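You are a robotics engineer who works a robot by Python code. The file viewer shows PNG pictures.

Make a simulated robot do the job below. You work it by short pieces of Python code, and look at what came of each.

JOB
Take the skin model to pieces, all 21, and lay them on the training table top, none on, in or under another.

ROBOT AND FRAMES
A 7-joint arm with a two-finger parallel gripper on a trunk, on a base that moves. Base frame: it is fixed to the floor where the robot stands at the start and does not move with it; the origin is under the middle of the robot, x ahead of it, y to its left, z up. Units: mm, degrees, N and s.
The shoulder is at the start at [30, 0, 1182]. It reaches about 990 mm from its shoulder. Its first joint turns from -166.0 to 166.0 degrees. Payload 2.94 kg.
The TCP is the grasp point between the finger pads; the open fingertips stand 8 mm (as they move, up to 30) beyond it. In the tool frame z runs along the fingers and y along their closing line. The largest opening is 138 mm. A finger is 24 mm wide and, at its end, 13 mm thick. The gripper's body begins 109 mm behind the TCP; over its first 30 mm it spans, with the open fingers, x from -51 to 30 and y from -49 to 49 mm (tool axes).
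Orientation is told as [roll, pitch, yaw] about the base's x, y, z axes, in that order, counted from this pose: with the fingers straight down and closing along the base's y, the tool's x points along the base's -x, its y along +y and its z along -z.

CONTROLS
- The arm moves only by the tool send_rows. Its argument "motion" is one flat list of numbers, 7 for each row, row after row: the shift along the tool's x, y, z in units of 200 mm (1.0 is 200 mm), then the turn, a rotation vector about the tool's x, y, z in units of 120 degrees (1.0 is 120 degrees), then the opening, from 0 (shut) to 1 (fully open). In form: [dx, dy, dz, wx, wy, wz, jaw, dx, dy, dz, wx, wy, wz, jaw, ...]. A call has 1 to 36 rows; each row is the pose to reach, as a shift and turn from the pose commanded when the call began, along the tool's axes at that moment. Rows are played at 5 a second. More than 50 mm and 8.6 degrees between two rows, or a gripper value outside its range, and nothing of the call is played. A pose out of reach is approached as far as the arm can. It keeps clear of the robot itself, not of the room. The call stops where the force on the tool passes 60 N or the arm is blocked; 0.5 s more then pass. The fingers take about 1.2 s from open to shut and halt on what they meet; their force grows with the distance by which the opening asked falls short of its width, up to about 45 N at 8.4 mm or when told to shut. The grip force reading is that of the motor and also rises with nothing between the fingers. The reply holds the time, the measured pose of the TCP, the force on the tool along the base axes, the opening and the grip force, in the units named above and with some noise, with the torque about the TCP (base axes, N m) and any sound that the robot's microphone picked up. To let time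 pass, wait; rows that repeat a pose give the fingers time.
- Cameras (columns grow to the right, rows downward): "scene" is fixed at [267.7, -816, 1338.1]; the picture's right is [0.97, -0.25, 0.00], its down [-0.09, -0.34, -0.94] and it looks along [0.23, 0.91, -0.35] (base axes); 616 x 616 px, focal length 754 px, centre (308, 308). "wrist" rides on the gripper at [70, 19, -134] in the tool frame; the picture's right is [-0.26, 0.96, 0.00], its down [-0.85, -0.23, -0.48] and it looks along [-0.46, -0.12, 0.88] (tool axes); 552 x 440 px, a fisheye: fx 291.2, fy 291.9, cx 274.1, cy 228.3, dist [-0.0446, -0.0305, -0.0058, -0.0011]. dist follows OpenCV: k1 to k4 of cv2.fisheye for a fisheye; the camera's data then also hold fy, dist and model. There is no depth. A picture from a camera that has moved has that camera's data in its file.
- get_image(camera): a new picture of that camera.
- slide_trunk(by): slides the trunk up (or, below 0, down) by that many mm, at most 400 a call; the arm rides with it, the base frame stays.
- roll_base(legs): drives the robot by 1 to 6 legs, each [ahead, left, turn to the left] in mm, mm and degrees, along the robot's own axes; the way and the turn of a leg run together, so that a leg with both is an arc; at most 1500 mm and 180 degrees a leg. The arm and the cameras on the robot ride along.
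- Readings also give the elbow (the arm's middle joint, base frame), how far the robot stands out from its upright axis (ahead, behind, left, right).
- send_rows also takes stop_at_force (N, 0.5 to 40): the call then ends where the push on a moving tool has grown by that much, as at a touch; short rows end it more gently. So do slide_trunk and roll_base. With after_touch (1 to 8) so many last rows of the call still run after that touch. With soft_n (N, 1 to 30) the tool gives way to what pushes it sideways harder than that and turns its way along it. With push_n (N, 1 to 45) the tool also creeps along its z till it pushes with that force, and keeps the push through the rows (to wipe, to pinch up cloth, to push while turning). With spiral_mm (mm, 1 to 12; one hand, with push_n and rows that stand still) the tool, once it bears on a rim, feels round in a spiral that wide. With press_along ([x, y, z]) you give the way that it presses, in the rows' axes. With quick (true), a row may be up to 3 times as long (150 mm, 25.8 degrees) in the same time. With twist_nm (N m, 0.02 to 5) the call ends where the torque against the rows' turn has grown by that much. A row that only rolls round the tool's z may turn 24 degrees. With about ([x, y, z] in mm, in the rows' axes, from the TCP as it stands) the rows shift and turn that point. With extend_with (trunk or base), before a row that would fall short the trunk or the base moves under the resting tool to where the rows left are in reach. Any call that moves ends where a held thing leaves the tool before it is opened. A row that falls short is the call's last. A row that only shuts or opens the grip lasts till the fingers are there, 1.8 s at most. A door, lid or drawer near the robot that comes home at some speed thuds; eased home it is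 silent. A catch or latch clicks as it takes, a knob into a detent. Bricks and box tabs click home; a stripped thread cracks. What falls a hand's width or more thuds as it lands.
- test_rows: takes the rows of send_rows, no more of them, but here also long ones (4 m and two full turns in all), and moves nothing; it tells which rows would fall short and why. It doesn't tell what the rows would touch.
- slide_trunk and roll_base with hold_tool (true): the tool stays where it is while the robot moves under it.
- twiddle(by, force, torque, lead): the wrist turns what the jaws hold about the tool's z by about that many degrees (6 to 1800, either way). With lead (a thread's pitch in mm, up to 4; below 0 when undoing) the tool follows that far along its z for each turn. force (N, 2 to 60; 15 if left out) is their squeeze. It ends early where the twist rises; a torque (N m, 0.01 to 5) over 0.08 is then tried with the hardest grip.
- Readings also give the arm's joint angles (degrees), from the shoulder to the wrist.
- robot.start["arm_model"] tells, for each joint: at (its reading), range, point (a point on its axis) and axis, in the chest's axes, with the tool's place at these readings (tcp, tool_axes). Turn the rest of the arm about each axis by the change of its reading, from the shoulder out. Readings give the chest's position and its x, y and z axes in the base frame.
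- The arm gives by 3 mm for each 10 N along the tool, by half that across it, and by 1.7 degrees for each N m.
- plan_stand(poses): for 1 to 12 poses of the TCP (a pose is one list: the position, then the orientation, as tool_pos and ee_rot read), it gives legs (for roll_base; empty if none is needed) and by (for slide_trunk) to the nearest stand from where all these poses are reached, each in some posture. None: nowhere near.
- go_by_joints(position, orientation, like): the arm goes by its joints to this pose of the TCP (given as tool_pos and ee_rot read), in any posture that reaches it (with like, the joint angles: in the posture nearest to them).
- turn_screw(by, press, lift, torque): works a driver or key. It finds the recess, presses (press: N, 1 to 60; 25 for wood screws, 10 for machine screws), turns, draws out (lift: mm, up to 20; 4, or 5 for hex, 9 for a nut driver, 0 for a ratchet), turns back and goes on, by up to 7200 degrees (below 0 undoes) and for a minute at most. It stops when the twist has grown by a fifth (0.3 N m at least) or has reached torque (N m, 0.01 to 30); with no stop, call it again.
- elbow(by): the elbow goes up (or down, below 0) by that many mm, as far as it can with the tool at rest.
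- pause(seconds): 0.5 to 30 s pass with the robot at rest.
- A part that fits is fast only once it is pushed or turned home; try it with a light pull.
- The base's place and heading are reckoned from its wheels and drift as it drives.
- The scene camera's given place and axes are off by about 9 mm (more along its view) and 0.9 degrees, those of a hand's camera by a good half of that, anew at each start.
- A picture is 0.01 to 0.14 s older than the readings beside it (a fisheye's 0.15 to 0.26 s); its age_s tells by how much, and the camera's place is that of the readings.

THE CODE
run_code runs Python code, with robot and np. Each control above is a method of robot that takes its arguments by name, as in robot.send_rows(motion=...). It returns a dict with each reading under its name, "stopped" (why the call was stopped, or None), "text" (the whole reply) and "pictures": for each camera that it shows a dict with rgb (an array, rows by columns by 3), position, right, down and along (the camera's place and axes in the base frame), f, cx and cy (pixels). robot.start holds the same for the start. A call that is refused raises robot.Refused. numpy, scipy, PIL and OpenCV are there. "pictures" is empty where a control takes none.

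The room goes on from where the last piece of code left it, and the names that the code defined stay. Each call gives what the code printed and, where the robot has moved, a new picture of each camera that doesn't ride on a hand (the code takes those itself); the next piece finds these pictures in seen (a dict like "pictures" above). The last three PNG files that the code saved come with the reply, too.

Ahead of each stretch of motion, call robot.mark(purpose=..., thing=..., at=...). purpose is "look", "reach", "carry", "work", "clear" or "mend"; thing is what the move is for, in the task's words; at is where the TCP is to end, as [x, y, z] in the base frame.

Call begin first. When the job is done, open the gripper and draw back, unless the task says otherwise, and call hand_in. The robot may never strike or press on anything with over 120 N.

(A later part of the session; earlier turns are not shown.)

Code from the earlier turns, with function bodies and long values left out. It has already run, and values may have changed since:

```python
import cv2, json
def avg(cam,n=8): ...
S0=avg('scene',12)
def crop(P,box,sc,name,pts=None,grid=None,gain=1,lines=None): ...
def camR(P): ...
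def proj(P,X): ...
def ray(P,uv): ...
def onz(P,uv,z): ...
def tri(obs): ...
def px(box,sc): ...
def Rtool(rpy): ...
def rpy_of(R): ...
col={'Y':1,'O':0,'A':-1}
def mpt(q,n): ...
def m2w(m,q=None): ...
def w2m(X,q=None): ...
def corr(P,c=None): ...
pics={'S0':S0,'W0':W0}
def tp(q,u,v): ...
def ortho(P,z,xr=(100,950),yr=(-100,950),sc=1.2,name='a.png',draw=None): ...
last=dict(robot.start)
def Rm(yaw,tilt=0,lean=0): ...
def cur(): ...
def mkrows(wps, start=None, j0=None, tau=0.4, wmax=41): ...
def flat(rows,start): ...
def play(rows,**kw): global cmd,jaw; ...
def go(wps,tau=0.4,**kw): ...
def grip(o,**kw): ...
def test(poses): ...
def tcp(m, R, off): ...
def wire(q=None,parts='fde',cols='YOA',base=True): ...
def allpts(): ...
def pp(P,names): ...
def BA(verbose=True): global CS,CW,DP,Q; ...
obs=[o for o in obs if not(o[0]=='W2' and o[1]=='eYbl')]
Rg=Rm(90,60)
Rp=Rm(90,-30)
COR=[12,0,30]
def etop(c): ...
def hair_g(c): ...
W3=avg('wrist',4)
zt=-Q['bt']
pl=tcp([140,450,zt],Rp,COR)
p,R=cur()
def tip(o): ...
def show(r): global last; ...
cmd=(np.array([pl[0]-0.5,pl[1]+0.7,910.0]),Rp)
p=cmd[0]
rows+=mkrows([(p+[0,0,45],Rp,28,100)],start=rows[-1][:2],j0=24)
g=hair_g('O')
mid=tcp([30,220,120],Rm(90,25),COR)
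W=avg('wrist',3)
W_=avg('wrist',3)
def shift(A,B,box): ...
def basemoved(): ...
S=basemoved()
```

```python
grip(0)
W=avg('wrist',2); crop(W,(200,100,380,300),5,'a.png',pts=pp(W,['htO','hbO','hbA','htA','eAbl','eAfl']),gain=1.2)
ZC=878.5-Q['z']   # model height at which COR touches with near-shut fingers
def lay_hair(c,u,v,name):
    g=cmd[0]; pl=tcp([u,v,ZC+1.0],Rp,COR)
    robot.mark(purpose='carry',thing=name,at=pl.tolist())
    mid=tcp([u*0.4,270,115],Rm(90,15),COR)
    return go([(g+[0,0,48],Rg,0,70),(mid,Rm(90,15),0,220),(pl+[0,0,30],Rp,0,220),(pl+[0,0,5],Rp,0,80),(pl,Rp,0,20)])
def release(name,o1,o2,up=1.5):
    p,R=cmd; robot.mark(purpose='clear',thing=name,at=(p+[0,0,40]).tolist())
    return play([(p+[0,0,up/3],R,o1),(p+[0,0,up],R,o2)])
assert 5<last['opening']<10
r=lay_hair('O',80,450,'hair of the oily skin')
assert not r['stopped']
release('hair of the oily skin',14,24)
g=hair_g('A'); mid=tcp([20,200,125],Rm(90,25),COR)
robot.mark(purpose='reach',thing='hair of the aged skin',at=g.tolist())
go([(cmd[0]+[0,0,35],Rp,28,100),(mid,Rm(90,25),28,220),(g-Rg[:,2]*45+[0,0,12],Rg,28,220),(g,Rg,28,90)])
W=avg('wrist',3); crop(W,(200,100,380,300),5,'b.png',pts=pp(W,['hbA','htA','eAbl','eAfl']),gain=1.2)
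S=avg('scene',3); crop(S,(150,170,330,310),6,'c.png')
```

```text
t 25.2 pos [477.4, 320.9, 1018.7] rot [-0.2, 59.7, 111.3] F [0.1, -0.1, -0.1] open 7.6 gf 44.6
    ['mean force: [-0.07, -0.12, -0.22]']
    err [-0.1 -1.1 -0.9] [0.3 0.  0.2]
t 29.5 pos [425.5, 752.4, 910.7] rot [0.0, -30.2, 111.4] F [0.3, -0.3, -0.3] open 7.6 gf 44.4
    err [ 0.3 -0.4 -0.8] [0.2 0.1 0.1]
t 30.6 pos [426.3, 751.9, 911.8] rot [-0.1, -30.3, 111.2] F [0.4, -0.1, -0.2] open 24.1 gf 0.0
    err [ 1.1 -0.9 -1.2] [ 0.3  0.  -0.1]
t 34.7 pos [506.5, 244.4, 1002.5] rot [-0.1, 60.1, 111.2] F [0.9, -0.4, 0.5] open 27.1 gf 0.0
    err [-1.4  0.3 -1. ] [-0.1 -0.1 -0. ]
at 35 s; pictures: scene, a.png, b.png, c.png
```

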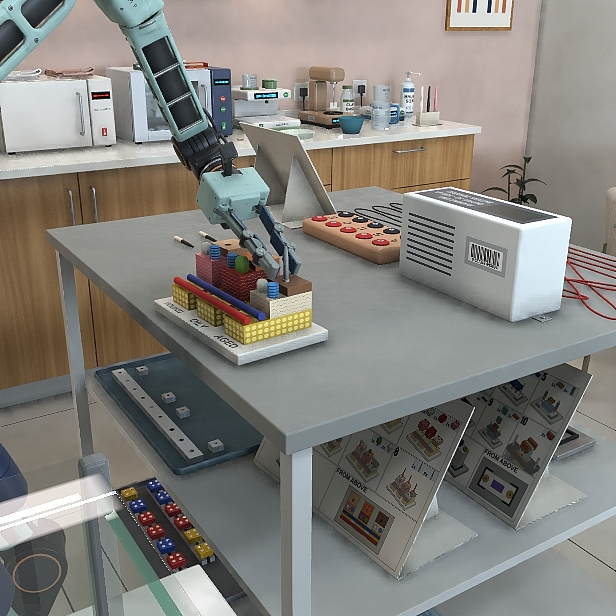

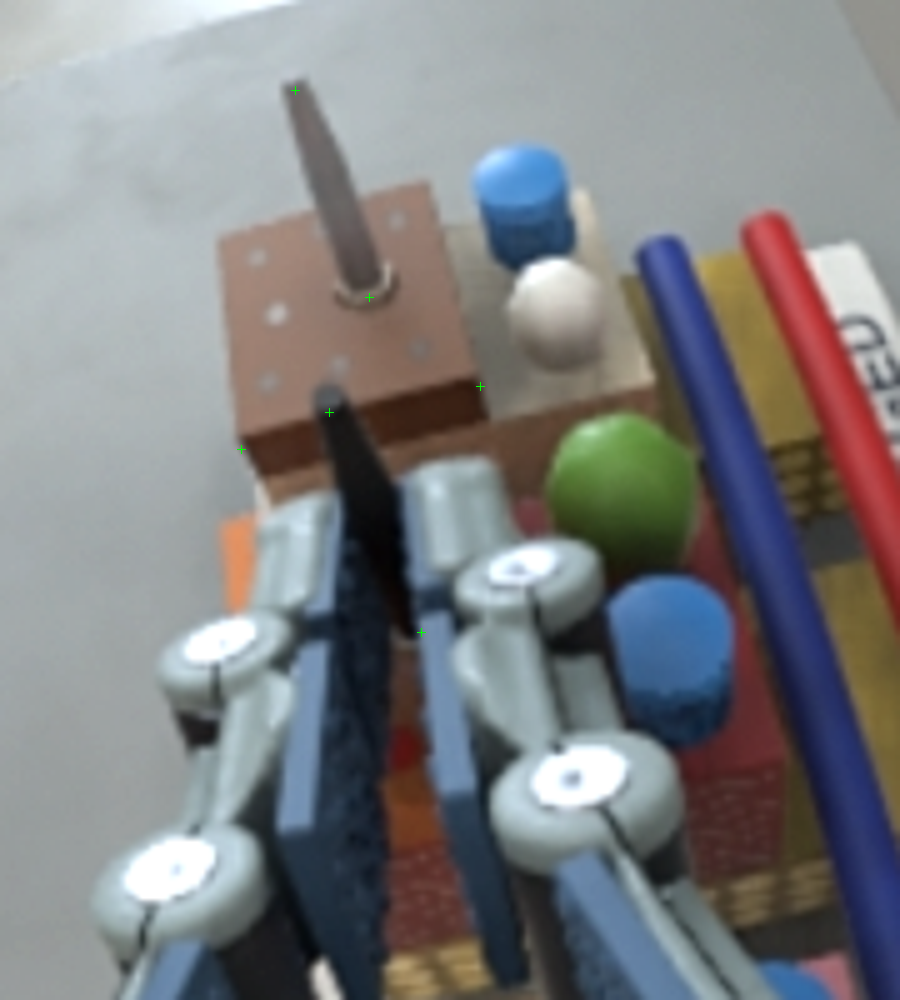

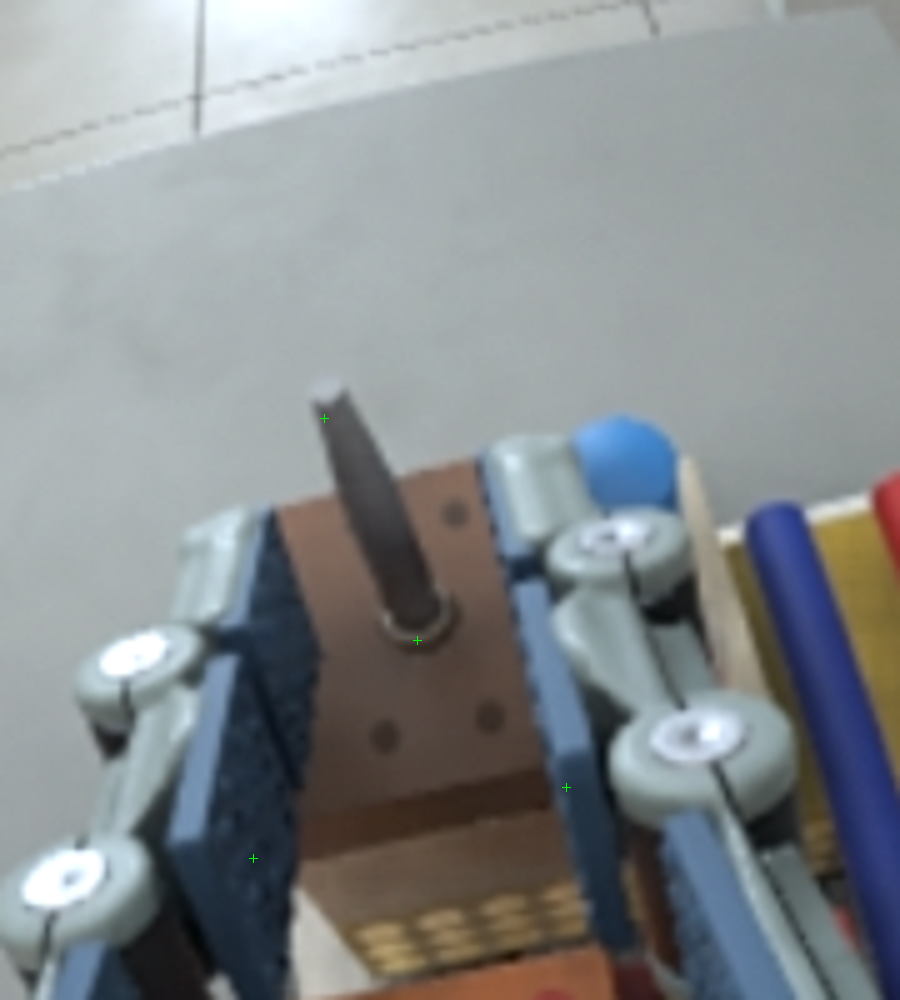

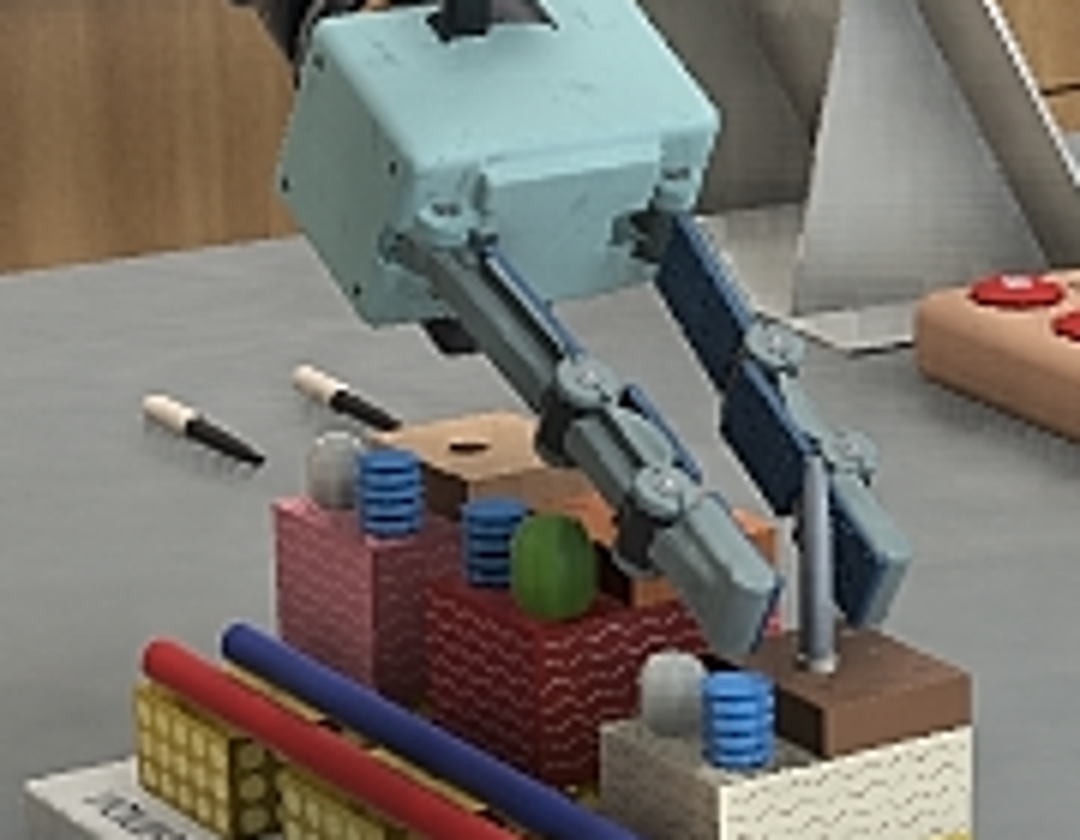

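```python
grip(0)
assert 5<last['opening']<10
g=cmd[0]; pl=tcp([20,450,ZC+1.0],Rp,COR)
robot.mark(purpose='carry',thing='hair of the aged skin',at=pl.tolist())
r=go([(g+[0,0,50],Rg,0,70),(tcp([-24,-50,174],Rm(90,54),COR),Rm(90,54),0,150),(tcp([0,200,158],Rm(90,20),COR),Rm(90,20),0,220),(pl+[0,0,30],Rp,0,220),(pl+[0,0,5],Rp,0,80),(pl,Rp,0,20)])
assert not r['stopped']
release('hair of the aged skin',14,24)
Rv=Rm(0)
def dtop(c): return Q['hf']+Q['hd'+c]
def epi_g(c): return tcp([-Q['Le']/2,Q['p']*col[c]-0.5,dtop(c)+2.5],Rv,[0,0,tip(54)])
g=epi_g('Y')
robot.mark(purpose='reach',thing='epidermis of the young skin',at=g.tolist())
go([(cmd[0]+[0,0,35],Rp,28,100),(g+[0,0,55],Rv,70,220),(g+[0,0,25],Rv,70,80)])
W4=avg('wrist',4); W4['pose']=cur(); crop(W4,(100,90,420,330),4,'b.png',pts=pp(W4,['eYbl','eYfl','eYbr','eYfr','eObl','eOfl','eOfr','gY','gO','rY','vY','bFY','bBY','dYfl','dYfr']),gain=1.2)
S=avg('scene',3); crop(S,(130,170,330,310),6,'c.png')
```

```text
t 35.5 pos [506.5, 244.2, 1002.3] rot [-0.1, 60.1, 111.2] F [-0.8, -0.4, -0.4] open 7.5 gf 45.1
    ['mean force: [0.03, -0.22, 0.08]']
    err [-1.4  0.1 -1.2] [-0.1 -0.1 -0. ]
t 40.1 pos [369.8, 730.5, 911.3] rot [-0.2, -29.9, 111.4] F [-0.7, 0.8, -0.7] open 7.5 gf 44.7
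    err [ 0.5 -0.5 -0.2] [-0.  -0.2  0. ]
t 41.2 pos [370.2, 730.3, 912.0] rot [-0.2, -29.9, 111.4] F [-0.2, -0.4, -0.1] open 24.3 gf 0.0
    err [ 0.9 -0.7 -1. ] [-0.  -0.2  0. ]
t 45.4 pos [462.9, 378.1, 1029.1] rot [0.2, 0.0, 21.5] F [0.3, 0.3, 1.2] open 69.9 gf 0.2
    err [ 1.  -0.2 -1.5] [0.2 0.1 0.2]
at 45 s; pictures: scene, b.png, c.png
```

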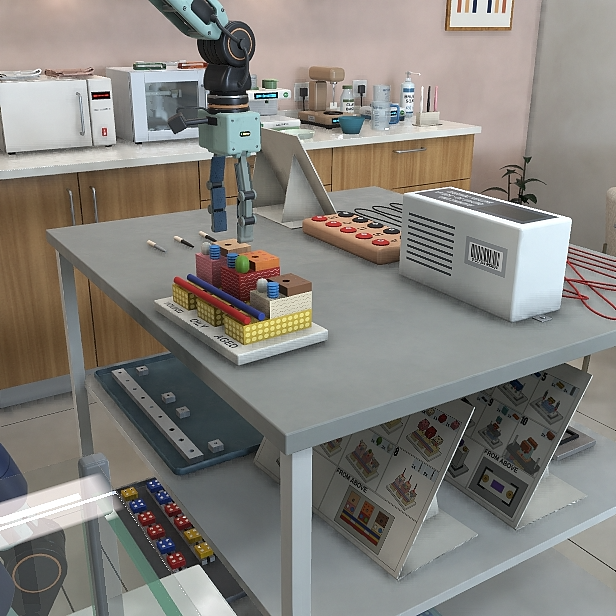

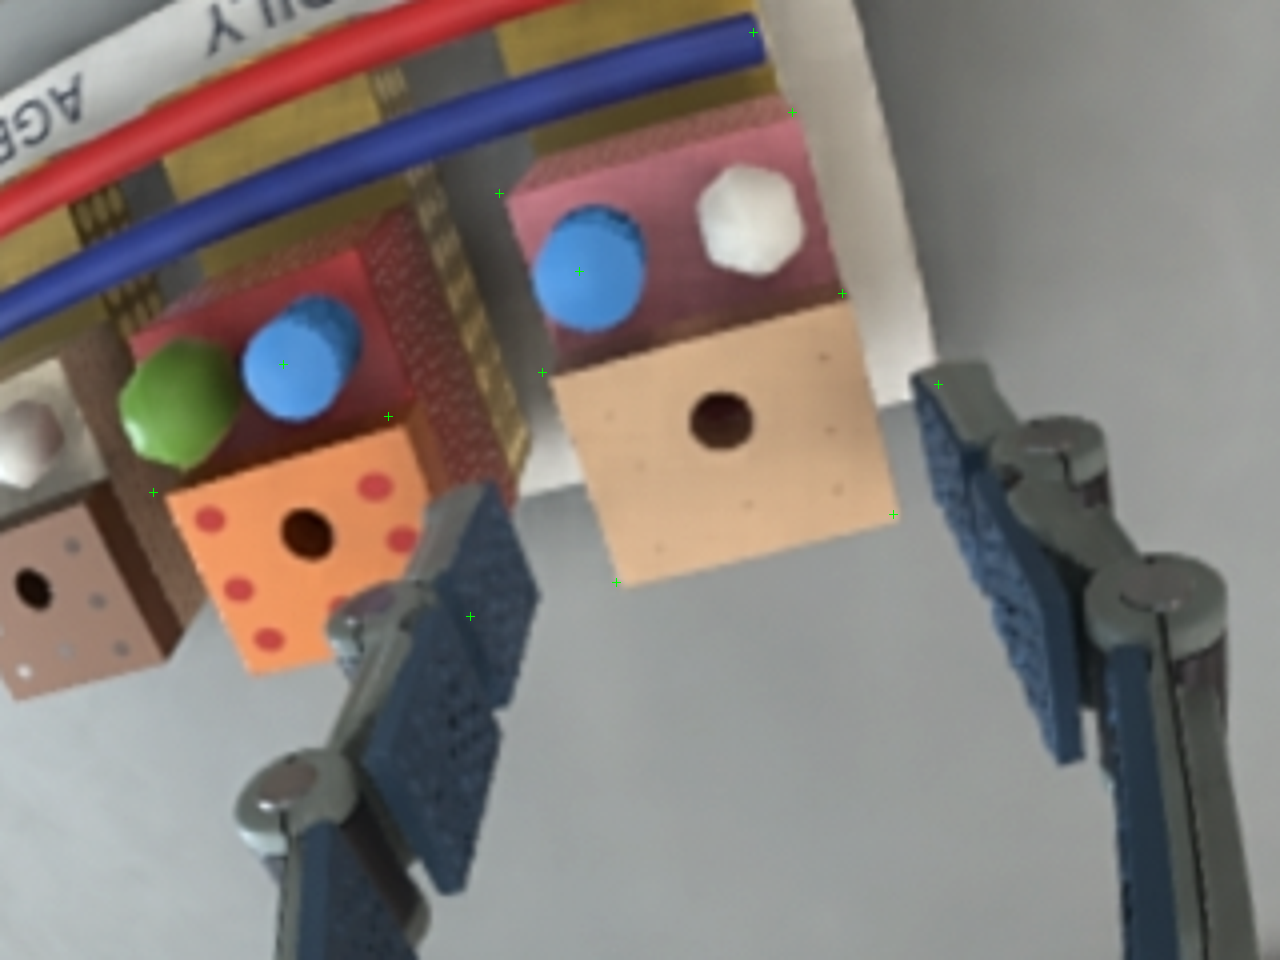

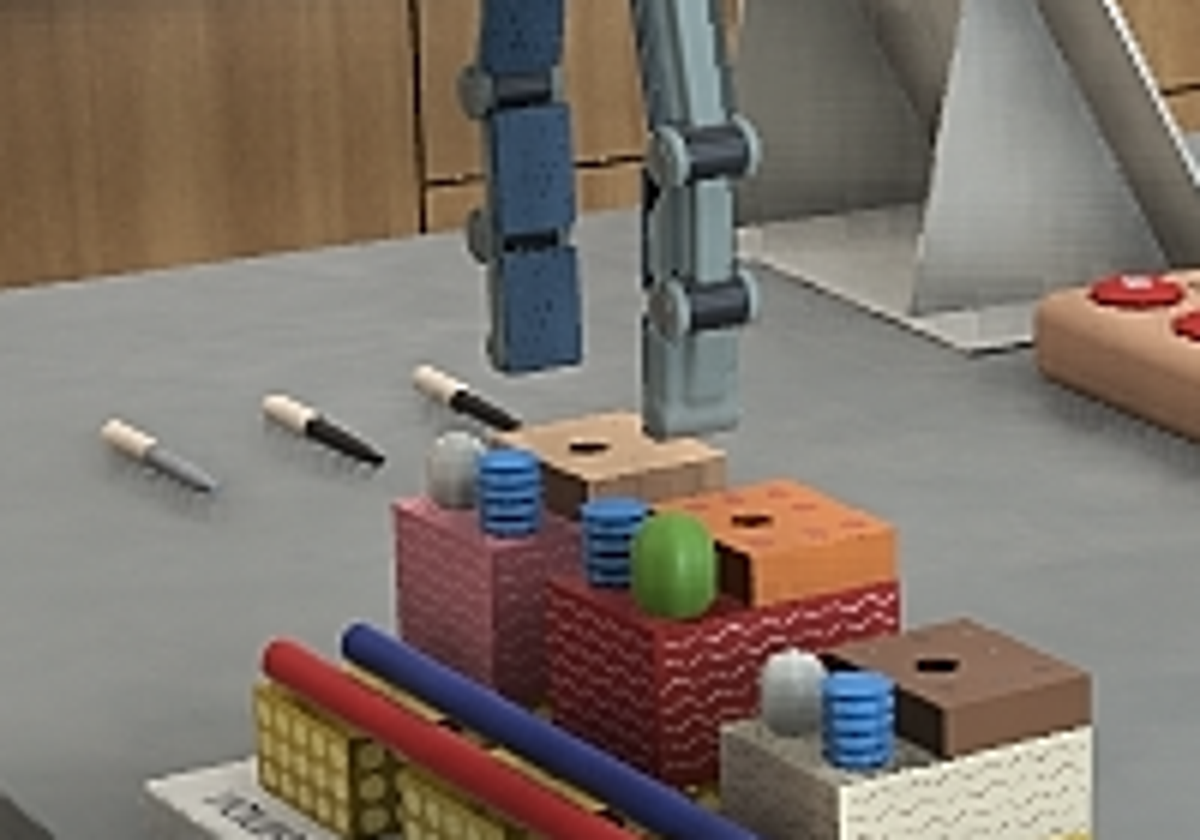

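```python
pics['W4']=W4; f=px((100,90),4)
for k,a in {'eYfr':(551,380),'eYfl':(848,301),'eYbl':(900,520),'eYbr':(623,589),'eOfr':(166,496),'eOfl':(401,425),'eObr':(254,677),'dYfr':(506,198),'dYfl':(799,116),'dOfl':(358,248),'dOfr':(130,338),'gY':(588,277),'gO':(293,372),'eAfl':(84,503),'eAbl':(166,660),'eAbr':(16,702),'dAfl':(58,357)}.items(): obs.append(('W4',k,f(*a),0.5))
pics['W3']=W3; f=px((200,100),6)
for k,a in {'htY':(380,481),'hbY':(492,752),'hbO':(404,281),'eObr':(220,228),'eOfr':(482,150),'eObl':(245,467),'eOfl':(540,383),'dOfl':(768,395),'gO':(632,264),'bFA':(890,66),'eAbl':(243,183),'eAfl':(476,121)}.items(): obs.append(('W3',k,f(*a),0.6))
BA()
print(W4['pose'][1].T@(m2w([-Q['Le']/2,Q['p'],etop('Y')])-W4['pose'][0]))
crop(W4,(40,30,340,230),4.5,'a.png',grid=20)
```

```text
CS [5.48, -0.29, 8.72, -0.36, 0.48, -0.1] CW [-2.82, -4.71, -16.27, -0.46, 0.02, 0.37] [3.45, 2.29, 4.31, 0.1, 0.16, 0.09, 0.44, 0.41, 0.61, 0.1, 0.11, 0.13]
{'x': (512.3, 0.5), 'y': (309.4, 0.6), 'z': (900.0, 0.8), 'yaw': (21.3, 0.1), 'p': (83.5, 0.3), 'w': (53.5, 0.2), 'Lf': (119.1, 0.5), 'hf': (29.6, 0.4), 'Ld': (74.4, 0.3), 'hdY': (44.3, 0.5), 'hdO': (44.1, 0.4), 'hdA': (28.4, 0.4), 'Le': (43.6, 0.2), 'heY': (13.9, 0.4), 'heO': (13.7, 0.3), 'heA': (13.4, 0.3), 'bu0': (-143.6, 0.5), 'bu1': (13.7, 0.5), 'bw': (133.7, 0.5), 'bt': (15.5, 0.6), 'hu': (-27.7, 0.2), 'hl': (52.7, 0.3), 'tu': (-174.1, 1.2), 'tv0': (-339.0, 2.2), 'tv1': (722.3, 8.3), 'tu1': (754.5, 5.5), 'ta': (-3.9, 0.2), 'gu': (-60.5, 0.3), 'gv': (14.1, 0.2), 'gh': (20.0, 0.4), 'ru': (-111.5, 0.6), 'vu': (-87.5, 0.6), 'vz': (36.3, 0.5), 'vl': (108.7, 0.6), 'tip32': (30.1, 0.5)}
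{'W0': array([ 1.4,  1.4,  0.2, -0. , -0. , -0.2]), 'W1': array([ 0.1,  0.2, -0.2,  0.1, -0. ,  0. ]), 'W2': array([-0.3,  0.7, -0.3,  0.1,  0. ,  0. ]), 'W4': array([-0.7, -0.7,  0.2, -0. ,  0.1, -0.1]), 'W3': array([ 0.3,  0.3, -0.5,  0.1,  0. ,  0. ])}
rms 0.7408991336195463
S0 bFY [-0.1 -1. ]
S0 bFA [-0.3 -1. ]
W2 t++ [-1.5  0.4]
[ 0.7  1.4 41.3]
at 45 s; pictures: a.png
```

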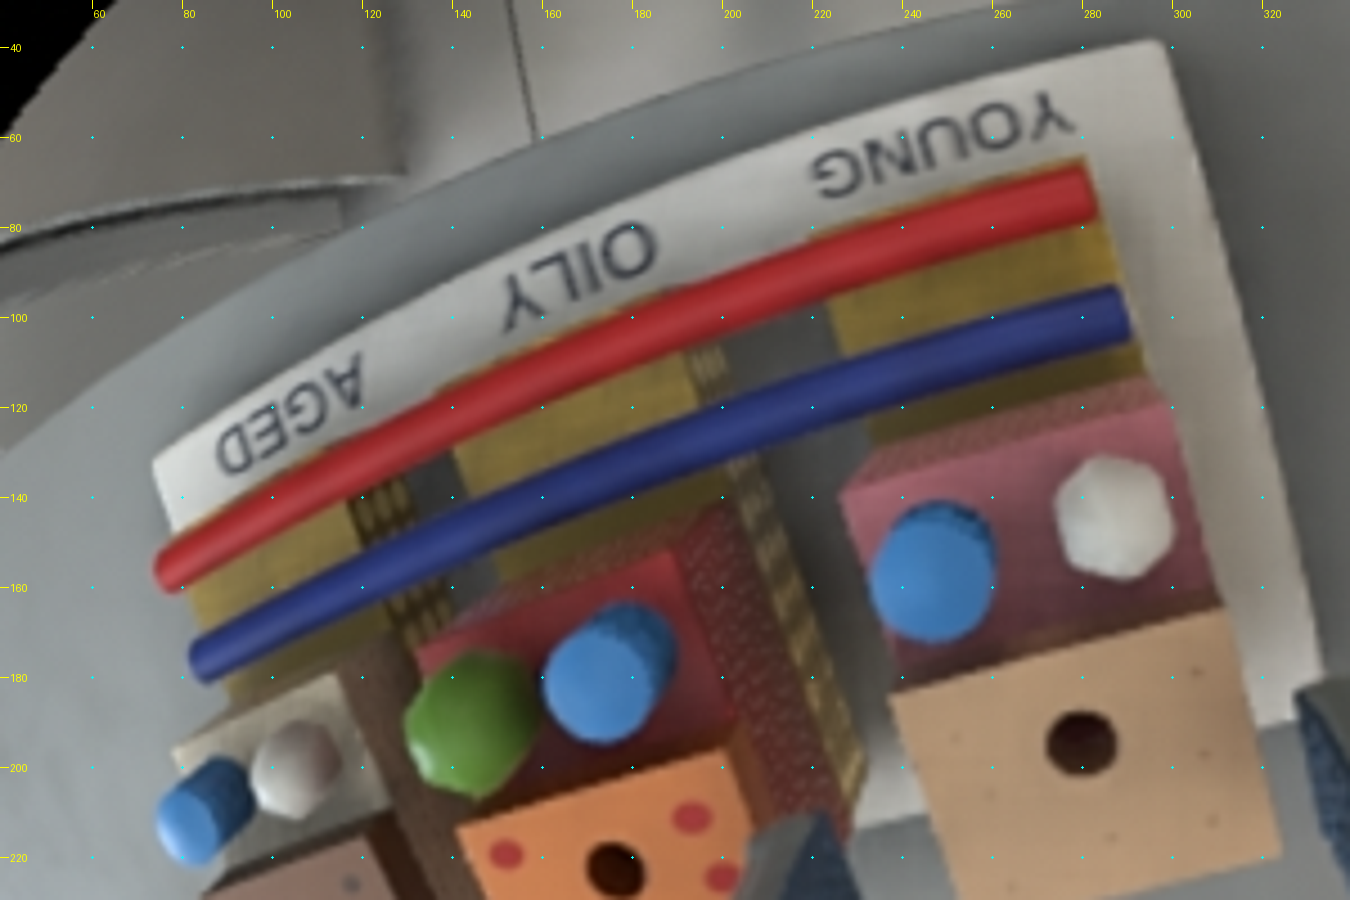

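```python
Rv=Rm(0); Rg=Rm(90,60); Rp=Rm(90,-30); ZC=878.5-Q['z']
def epi_g(c): return tcp([-Q['Le']/2,Q['p']*col[c],dtop(c)+3.5],Rv,[0,0,tip(54)])
g=epi_g('Y')
go([(g,Rv,70,60)])
grip(45)
robot.mark(purpose='work',thing='epidermis of the young skin',at=(g+[0,0,26]).tolist())
r=go([(g+[0,0,26],Rv,45,40)])
W=avg('wrist',3); crop(W,(100,90,420,330),3,'a.png',gain=1.2)
S=basemoved(); crop(S,(170,180,300,300),8,'c.png')
```

```text
t 46.7 pos [463.7, 379.6, 1005.0] rot [0.2, 0.0, 21.5] F [-0.2, 0.2, 1.1] open 69.9 gf 0.0
    err [ 2.1  0.4 -2. ] [0.2 0.1 0.2]
t 47.8 pos [461.9, 378.5, 1005.5] rot [0.2, 0.0, 21.5] F [-0.4, 0.8, 0.6] open 53.9 gf 44.2
    ['mean force: [-0.58, 0.71, 0.08]']
    err [ 0.3 -0.7 -1.5] [0.2 0.1 0.2]
t 49.3 pos [462.3, 378.8, 1032.6] rot [0.2, 0.0, 21.5] F [0.7, 0.0, -0.4] open 53.9 gf 44.4
    err [ 0.7 -0.4 -0.4] [0.2 0.1 0.2]
base shift px [(-0.31, 0.05, 0.988), (-0.07, 0.07, 0.998), (0.1, 0.02, 0.985)]
at 49 s; pictures: scene, a.png, c.png
```

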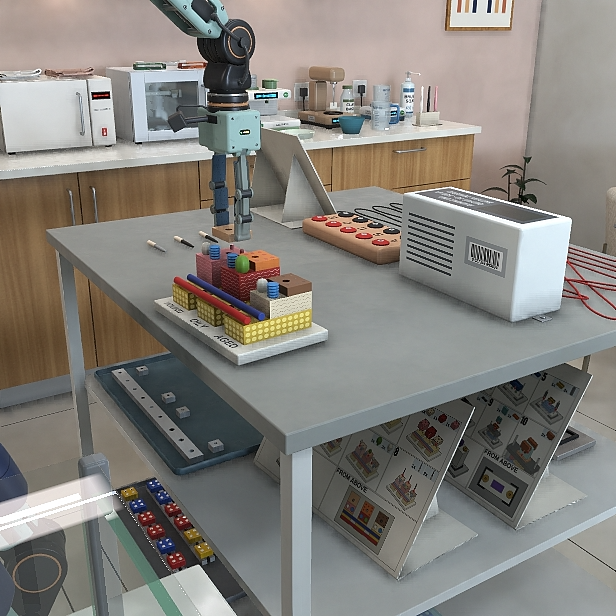

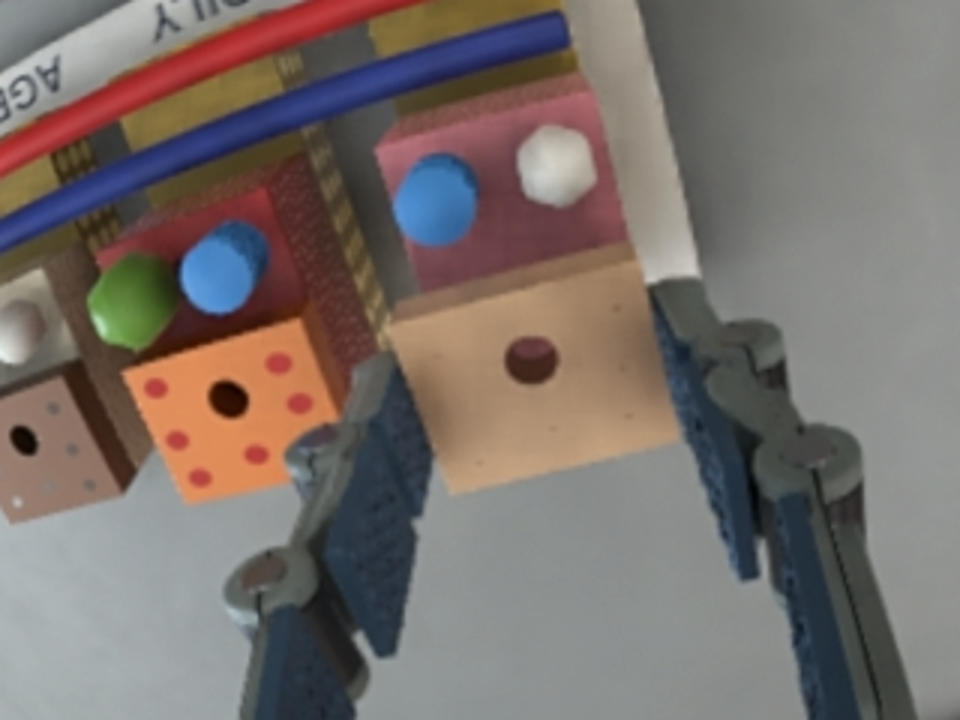

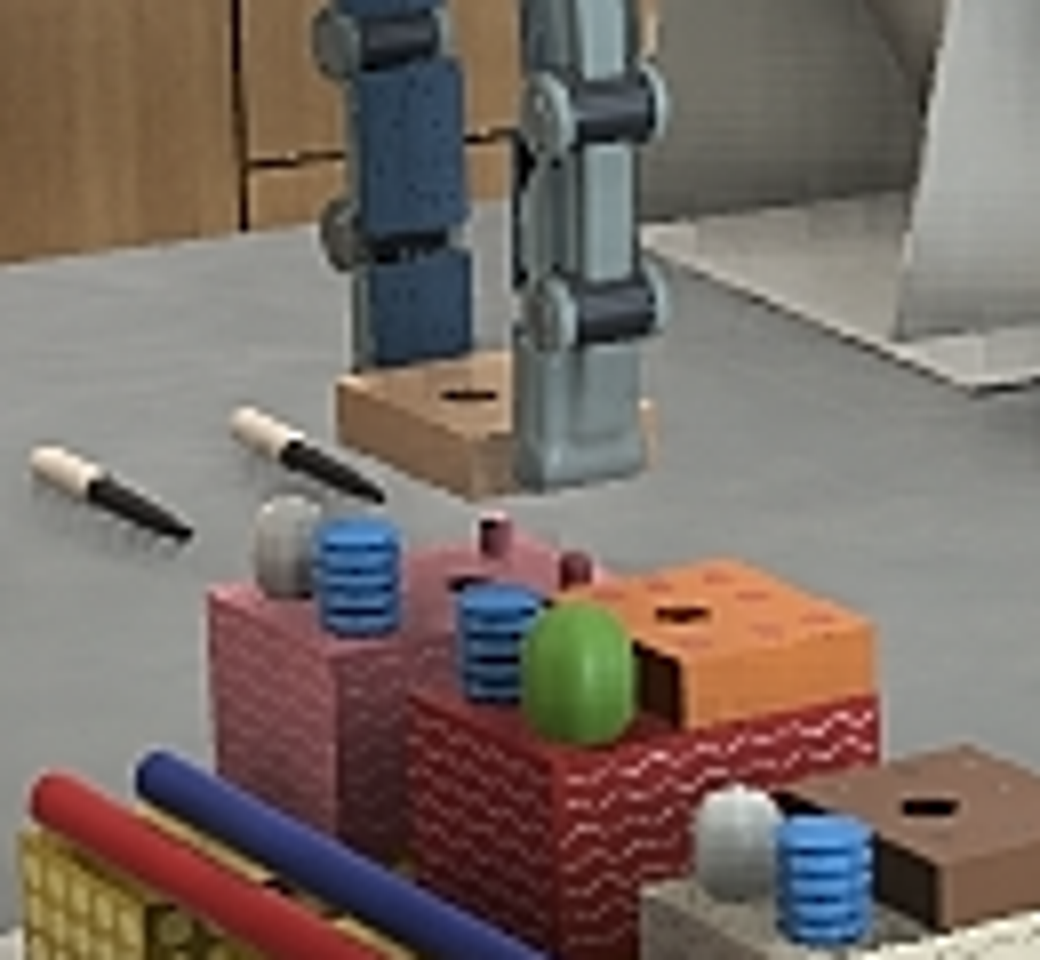

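```python
zt=-Q['bt']
pl=tcp([165,195,zt+3.5],Rv,[0,0,tip(54)])
robot.mark(purpose='carry',thing='epidermis of the young skin',at=pl.tolist())
go([(tcp([60,135,dtop('Y')+30],Rv,[0,0,tip(54)]),Rv,45,200),(pl+[0,0,30],Rv,45,200),(pl+[0,0,4],Rv,45,80)])
r=go([(pl+[0,0,-8],Rv,45,10)],tau=0.01,stop_at_force=2.5)
print('dz',cur()[0]-pl)
```

```text
t 51.7 pos [595.3, 550.5, 922.0] rot [0.2, 0.0, 21.5] F [-1.1, 0.7, 0.0] open 53.9 gf 44.3
    err [ 0.2 -0.5  0.4] [0.2 0.1 0.2]
t 53.8 pos [595.0, 550.9, 910.5] rot [0.2, 0.0, 21.5] F [0.3, -0.4, 0.3] open 53.9 gf 43.7
    ["stopped in row 7: the force on the tool changed by as much as was asked; the commanded pose now lies on the row's line, as far along as the tool got"]
dz [-0.1 -0.1 -7.1]
at 54 s; pictures: scene
```

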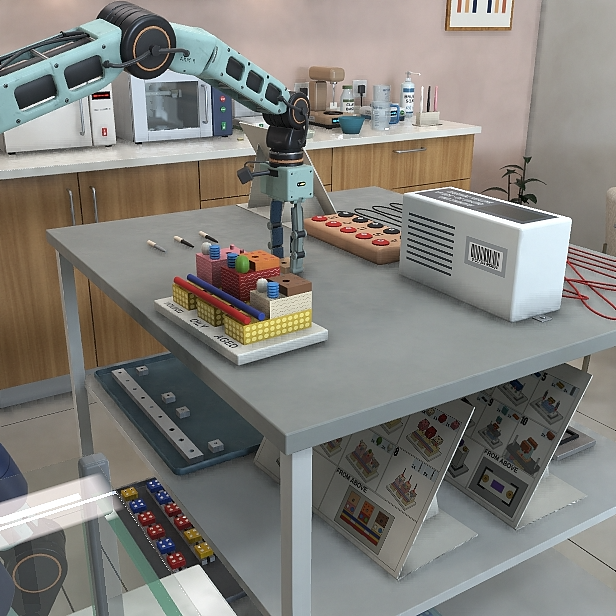

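```python
zt=879.0-Q['z']
cmd=(np.array([pl[0],pl[1],910.3]),Rv)
def mz(u,v,z,R=None,o=54): return tcp([u,v,z],Rv if R is None else R,[0,0,tip(o)])
def setdown(pl,R,j):
    global cmd
    r=go([(pl+[0,0,-5],R,j,12)],tau=0.01,stop_at_force=2.5)
    print('dz',cur()[0]-pl)
    assert r['stopped'] and 'as much as was asked' in r['stopped']
    cmd=(np.array([pl[0],pl[1],cur()[0][2]-0.2]),R)
def letgo(name,o):
    robot.mark(purpose='clear',thing=name,at=(cmd[0]+[0,0,40]).tolist()); return grip(o)
letgo('epidermis of the young skin',70)
g=epi_g('O')
robot.mark(purpose='reach',thing='epidermis of the oily skin',at=g.tolist())
go([(cmd[0]+[0,0,40],Rv,70,110),(mz(60,95,etop('O')+25),Rv,70,220),(g+[0,0,34],Rv,70,180),(g,Rv,70,60)])
W=avg('wrist',2); crop(W,(100,60,450,330),3,'a.png',gain=1.2,pts=pp(W,['eObl','eOfl','eOfr','eObr','gY','gO']))
grip(45)
assert 51<last['opening']<56
pl=mz(100,195,zt+3.0)
robot.mark(purpose='carry',thing='epidermis of the oily skin',at=pl.tolist())
r=go([(g+[0,0,30],Rv,45,55),(mz(65,110,dtop('O')+32),Rv,45,200),(pl+[0,0,40],Rv,45,200),(pl+[0,0,3],Rv,45,80)])
assert not r['stopped']
setdown(pl,Rv,45)
letgo('epidermis of the oily skin',70)
g=epi_g('A')
robot.mark(purpose='reach',thing='epidermis of the aged skin',at=g.tolist())
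go([(cmd[0]+[0,0,40],Rv,70,110),(mz(50,50,etop('A')+30),Rv,70,220),(g+[0,0,38],Rv,70,180),(g,Rv,70,60)])
W=avg('wrist',2); crop(W,(100,60,450,330),3,'b.png',gain=1.2,pts=pp(W,['eAbl','eAfl','eAfr','eAbr','gA','gO']))
```

```text
t 54.6 pos [594.9, 550.9, 910.5] rot [0.2, 0.0, 21.5] F [0.4, -0.3, 0.0] open 70.1 gf 0.0
    ['mean force: [-0.04, -0.1, 0.24]']
    err [-0.2 -0.1  0.2] [0.2 0.1 0.2]
t 57.9 pos [491.8, 300.7, 1007.5] rot [0.2, 0.0, 21.5] F [0.4, -0.7, 0.0] open 70.1 gf 0.1
    err [-0.2 -0.8  0.8] [0.2 0.1 0.2]
t 58.9 pos [491.7, 300.8, 1007.7] rot [0.2, 0.0, 21.5] F [-0.2, 0.1, 0.7] open 53.8 gf 36.0
    ['mean force: [-0.25, 0.16, 0.22]']
    err [-0.3 -0.7  1. ] [0.2 0.1 0.2]
t 62.1 pos [535.6, 526.7, 915.5] rot [0.2, 0.0, 21.5] F [-0.1, -0.6, -0.4] open 54.1 gf 36.3
    err [ 1.  -0.7  0.9] [0.2 0.1 0.2]
t 63.2 pos [535.3, 527.0, 912.9] rot [0.2, 0.0, 21.5] F [0.5, -0.4, 0.7] open 54.1 gf 36.3
    ["stopped in row 3: the force on the tool changed by as much as was asked; the commanded pose now lies on the row's line, as far along as the tool got"]
dz [ 0.7 -0.4  1.3]
t 64.0 pos [535.3, 527.0, 912.9] rot [0.2, 0.0, 21.5] F [-0.1, -0.8, -0.2] open 69.9 gf 0.1
    ['mean force: [-0.01, 0.19, 0.24]']
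    err [ 0.7 -0.4  0.2] [0.2 0.1 0.2]
t 67.6 pos [523.6, 222.8, 989.9] rot [0.2, 0.0, 21.5] F [0.2, 0.2, 0.0] open 69.9 gf 0.0
    err [ 1.3 -0.9 -1.2] [0.2 0.1 0.2]
at 68 s; pictures: scene, a.png, b.png
```

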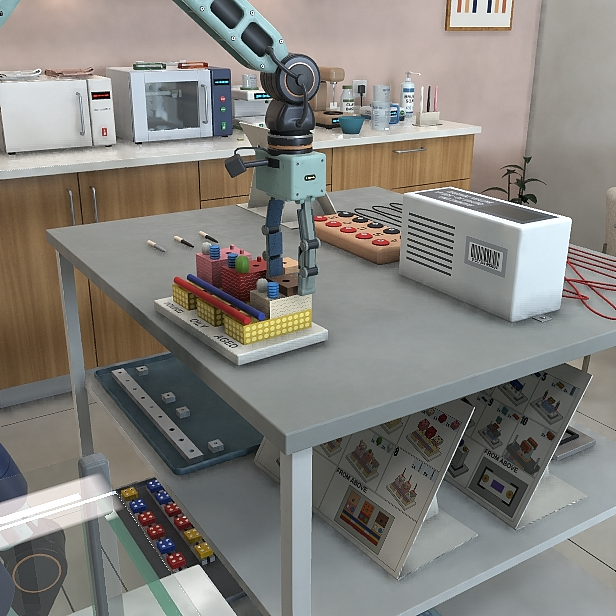

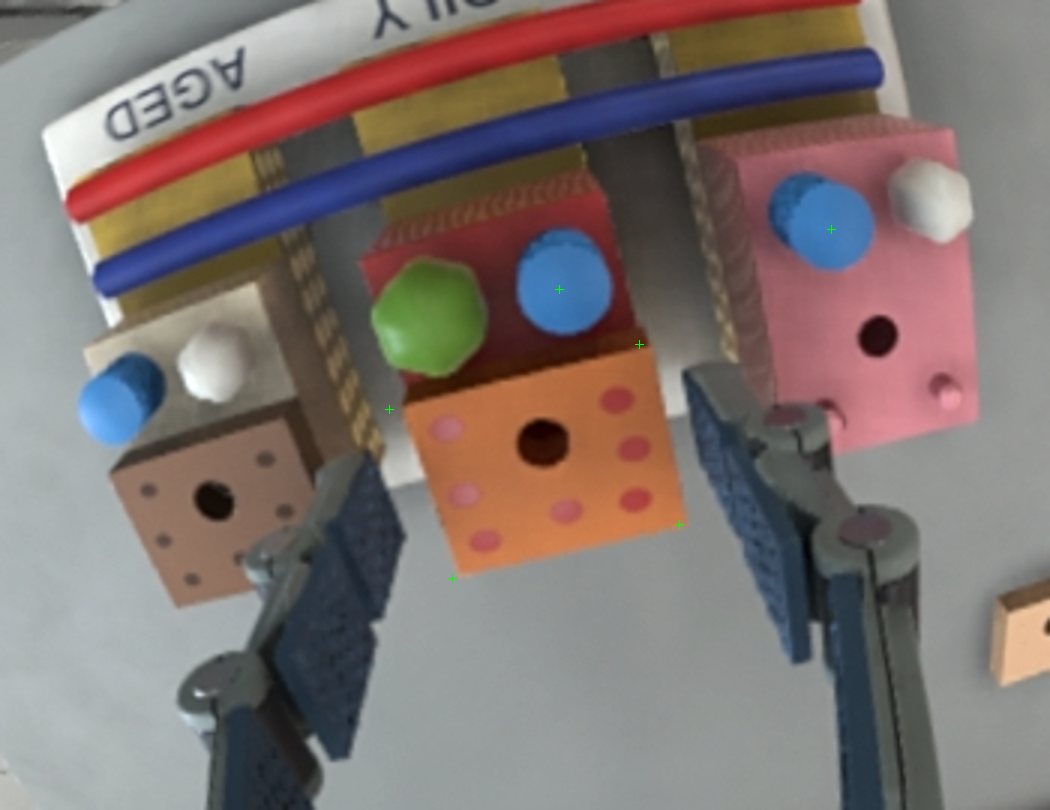

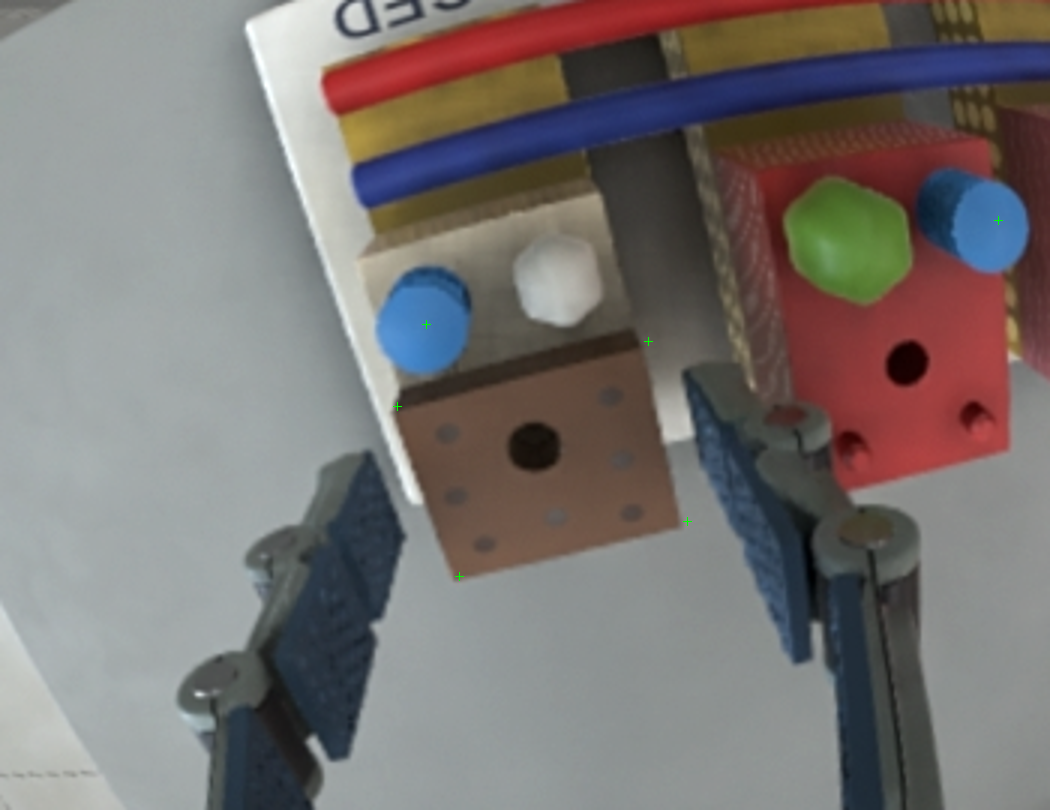

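```python
grip(45)
assert 51<last['opening']<56
pl=mz(35,195,zt+3.0)
robot.mark(purpose='carry',thing='epidermis of the aged skin',at=pl.tolist())
r=go([(g+[0,0,30],Rv,45,55),(mz(48,-55,dtop('A')+42),Rv,45,170),(mz(48,140,dtop('A')+20),Rv,45,220),(pl+[0,0,40],Rv,45,200),(pl+[0,0,3],Rv,45,80)])
assert not r['stopped']
setdown(pl,Rv,45)
letgo('epidermis of the aged skin',70)
def gl_g(c,side,d=10,h=24): return tcp([Q['gu'],Q['p']*col[c]+side*Q['gv']-d,dtop(c)+h],Rg,[12,0,29.2])
g=gl_g('Y',1)
robot.mark(purpose='reach',thing='white gland of the young skin',at=g.tolist())
Ri=Rm(45,30)
go([(cmd[0]+[0,0,40],Rv,70,110),(tcp([-10,175,105],Ri,[0,0,30]),Ri,50,200),(g-Rg[:,2]*45,Rg,34,200),(g-Rg[:,2]*22,Rg,34,70)])
W5=avg('wrist',3); W5['pose']=cur(); crop(W5,(190,90,400,290),5,'a.png',gain=1.2,pts=pp(W5,['dYbl','dYfl','dYfr','dYbr','gY','gO','gA','dOfl','dObl']))
S=basemoved(); crop(S,(160,180,330,310),7,'c.png')
```

```text
t 68.3 pos [523.3, 222.5, 989.6] rot [0.2, 0.0, 21.5] F [0.3, 1.2, -1.3] open 53.8 gf 35.8
    ['mean force: [-0.36, 0.43, -0.14]']
    err [ 1.  -1.2 -1.5] [0.2 0.1 0.2]
t 72.1 pos [474.1, 503.1, 913.7] rot [0.3, -0.1, 21.5] F [-0.6, 0.0, -0.7] open 53.8 gf 36.1
    err [ 0.1 -0.7 -0.9] [0.3 0.  0.2]
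t 73.2 pos [474.4, 504.4, 912.5] rot [0.3, -0.1, 21.5] F [0.3, 0.5, 0.7] open 53.8 gf 36.2
    ["stopped in row 3: the force on the tool changed by as much as was asked; the commanded pose now lies on the row's line, as far along as the tool got"]
dz [0.4 0.6 0.9]
t 73.8 pos [474.4, 504.4, 912.5] rot [0.2, -0.1, 21.5] F [-0.4, -0.2, 0.1] open 70.2 gf 0.1
    ['mean force: [0.15, 0.05, 0.01]']
    err [0.4 0.6 0.2] [ 0.2 -0.   0.2]
t 77.9 pos [406.0, 415.0, 1013.0] rot [0.0, 60.0, 111.3] F [1.0, 0.2, -0.2] open 33.6 gf 0.0
    err [ 0.2 -0.9 -0.1] [-0. -0. -0.]
base shift px [(-0.28, 0.02, 0.989), (-0.05, -0.01, 0.998), (-0.03, -0.0, 0.99)]
at 78 s; pictures: scene, a.png, c.png
```

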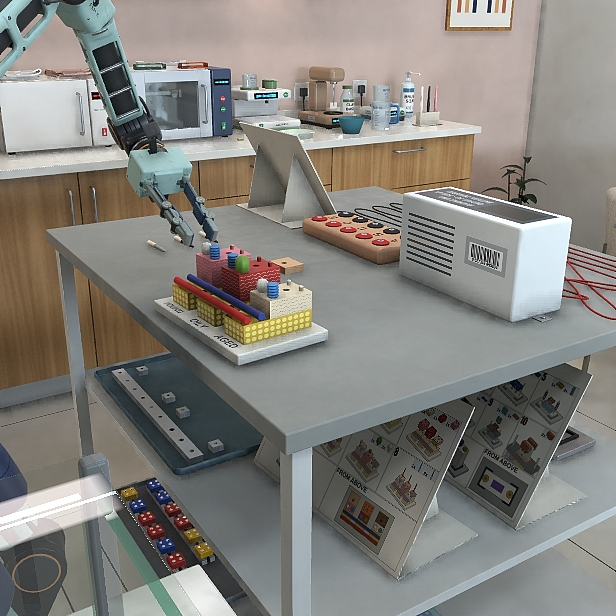

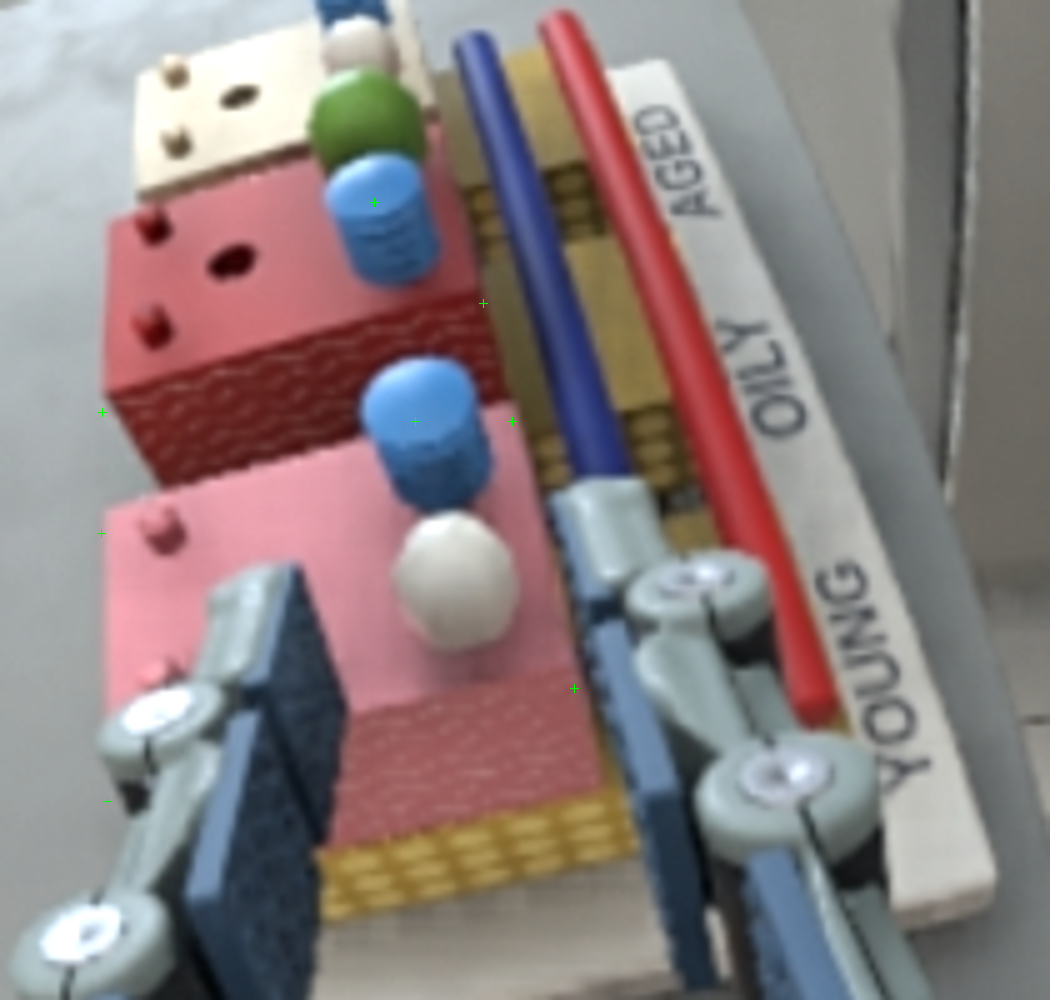

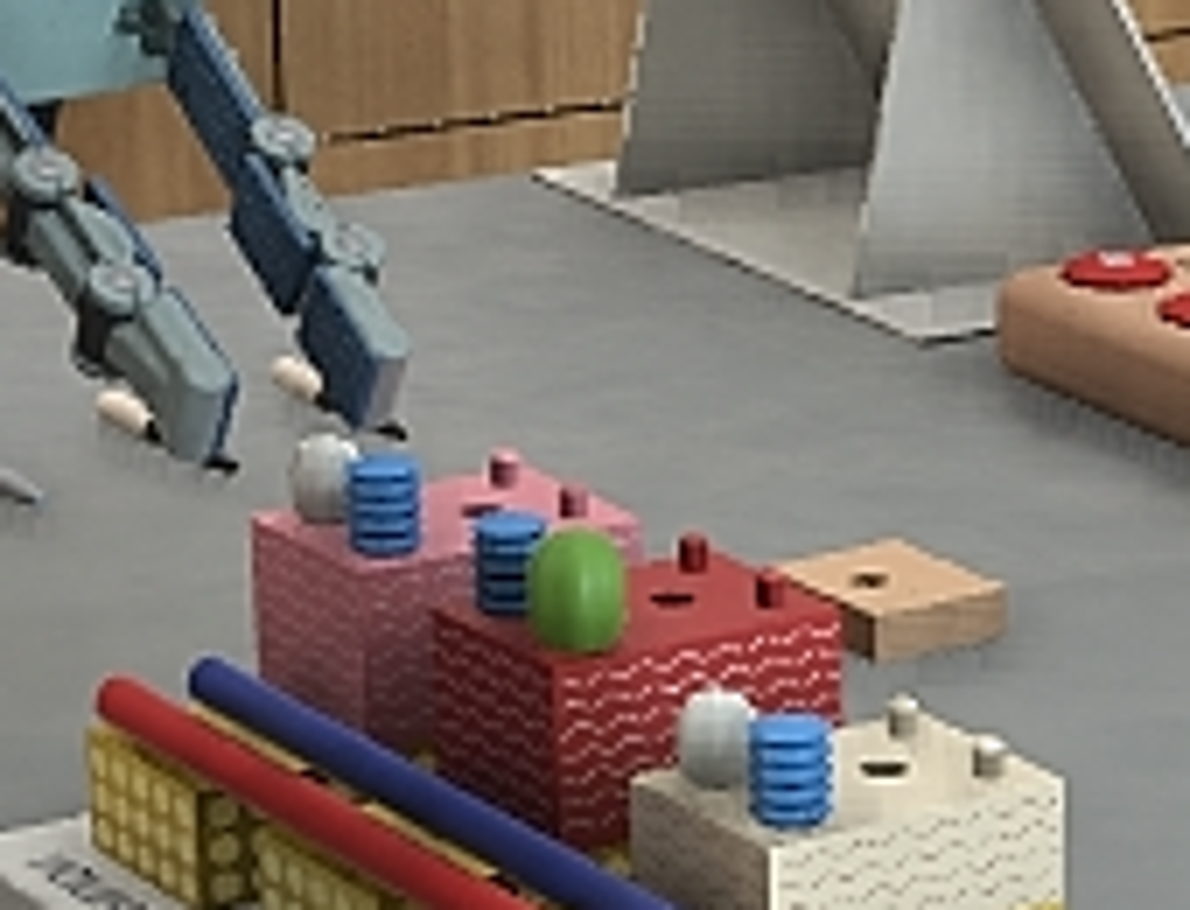

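```python
g=gl_g('Y',1,11,24.5)
go([(g,Rg,34,60)])
grip(8)
W=avg('wrist',3); crop(W,(190,90,400,290),5,'a.png',gain=1.2,pts=pp(W,['dYbl','dYfl','dYfr','dYbr','gY','gO','gA','dOfl','dObl']))
assert 13<last['opening']<22
robot.mark(purpose='work',thing='white gland of the young skin',at=(g+[0,0,28]).tolist())
r=go([(g+[0,0,28],Rg,8,45)])
S=basemoved(); crop(S,(160,180,280,290),9,'c.png',pts=proj(corr(S),m2w([[Q['gu']-22,Q['p']+Q['gv'],dtop('Y')+h] for h in range(0,60,10)])))
```

```text
t 79.0 pos [412.5, 397.1, 1000.9] rot [0.0, 60.0, 111.1] F [-0.5, 0.6, -0.2] open 33.6 gf 0.1
    err [-0.5 -0.1 -1.7] [-0.  -0.  -0.2]
t 80.0 pos [412.6, 397.0, 1000.9] rot [0.0, 60.0, 111.2] F [-1.2, 0.3, 0.7] open 18.2 gf 40.7
    ['mean force: [-0.14, -0.4, -0.07]']
    err [-0.4 -0.2 -1.7] [-0.  -0.  -0.1]
t 81.6 pos [413.5, 396.2, 1030.1] rot [0.0, 59.9, 111.3] F [-0.1, -0.1, 0.6] open 18.2 gf 40.8
    err [ 0.5 -1.  -0.5] [ 0.1  0.  -0. ]
base shift px [(-0.29, 0.01, 0.988), (-0.07, 0.0, 0.997), (0.0, -0.05, 0.992)]
at 82 s; pictures: scene, a.png, c.png
```

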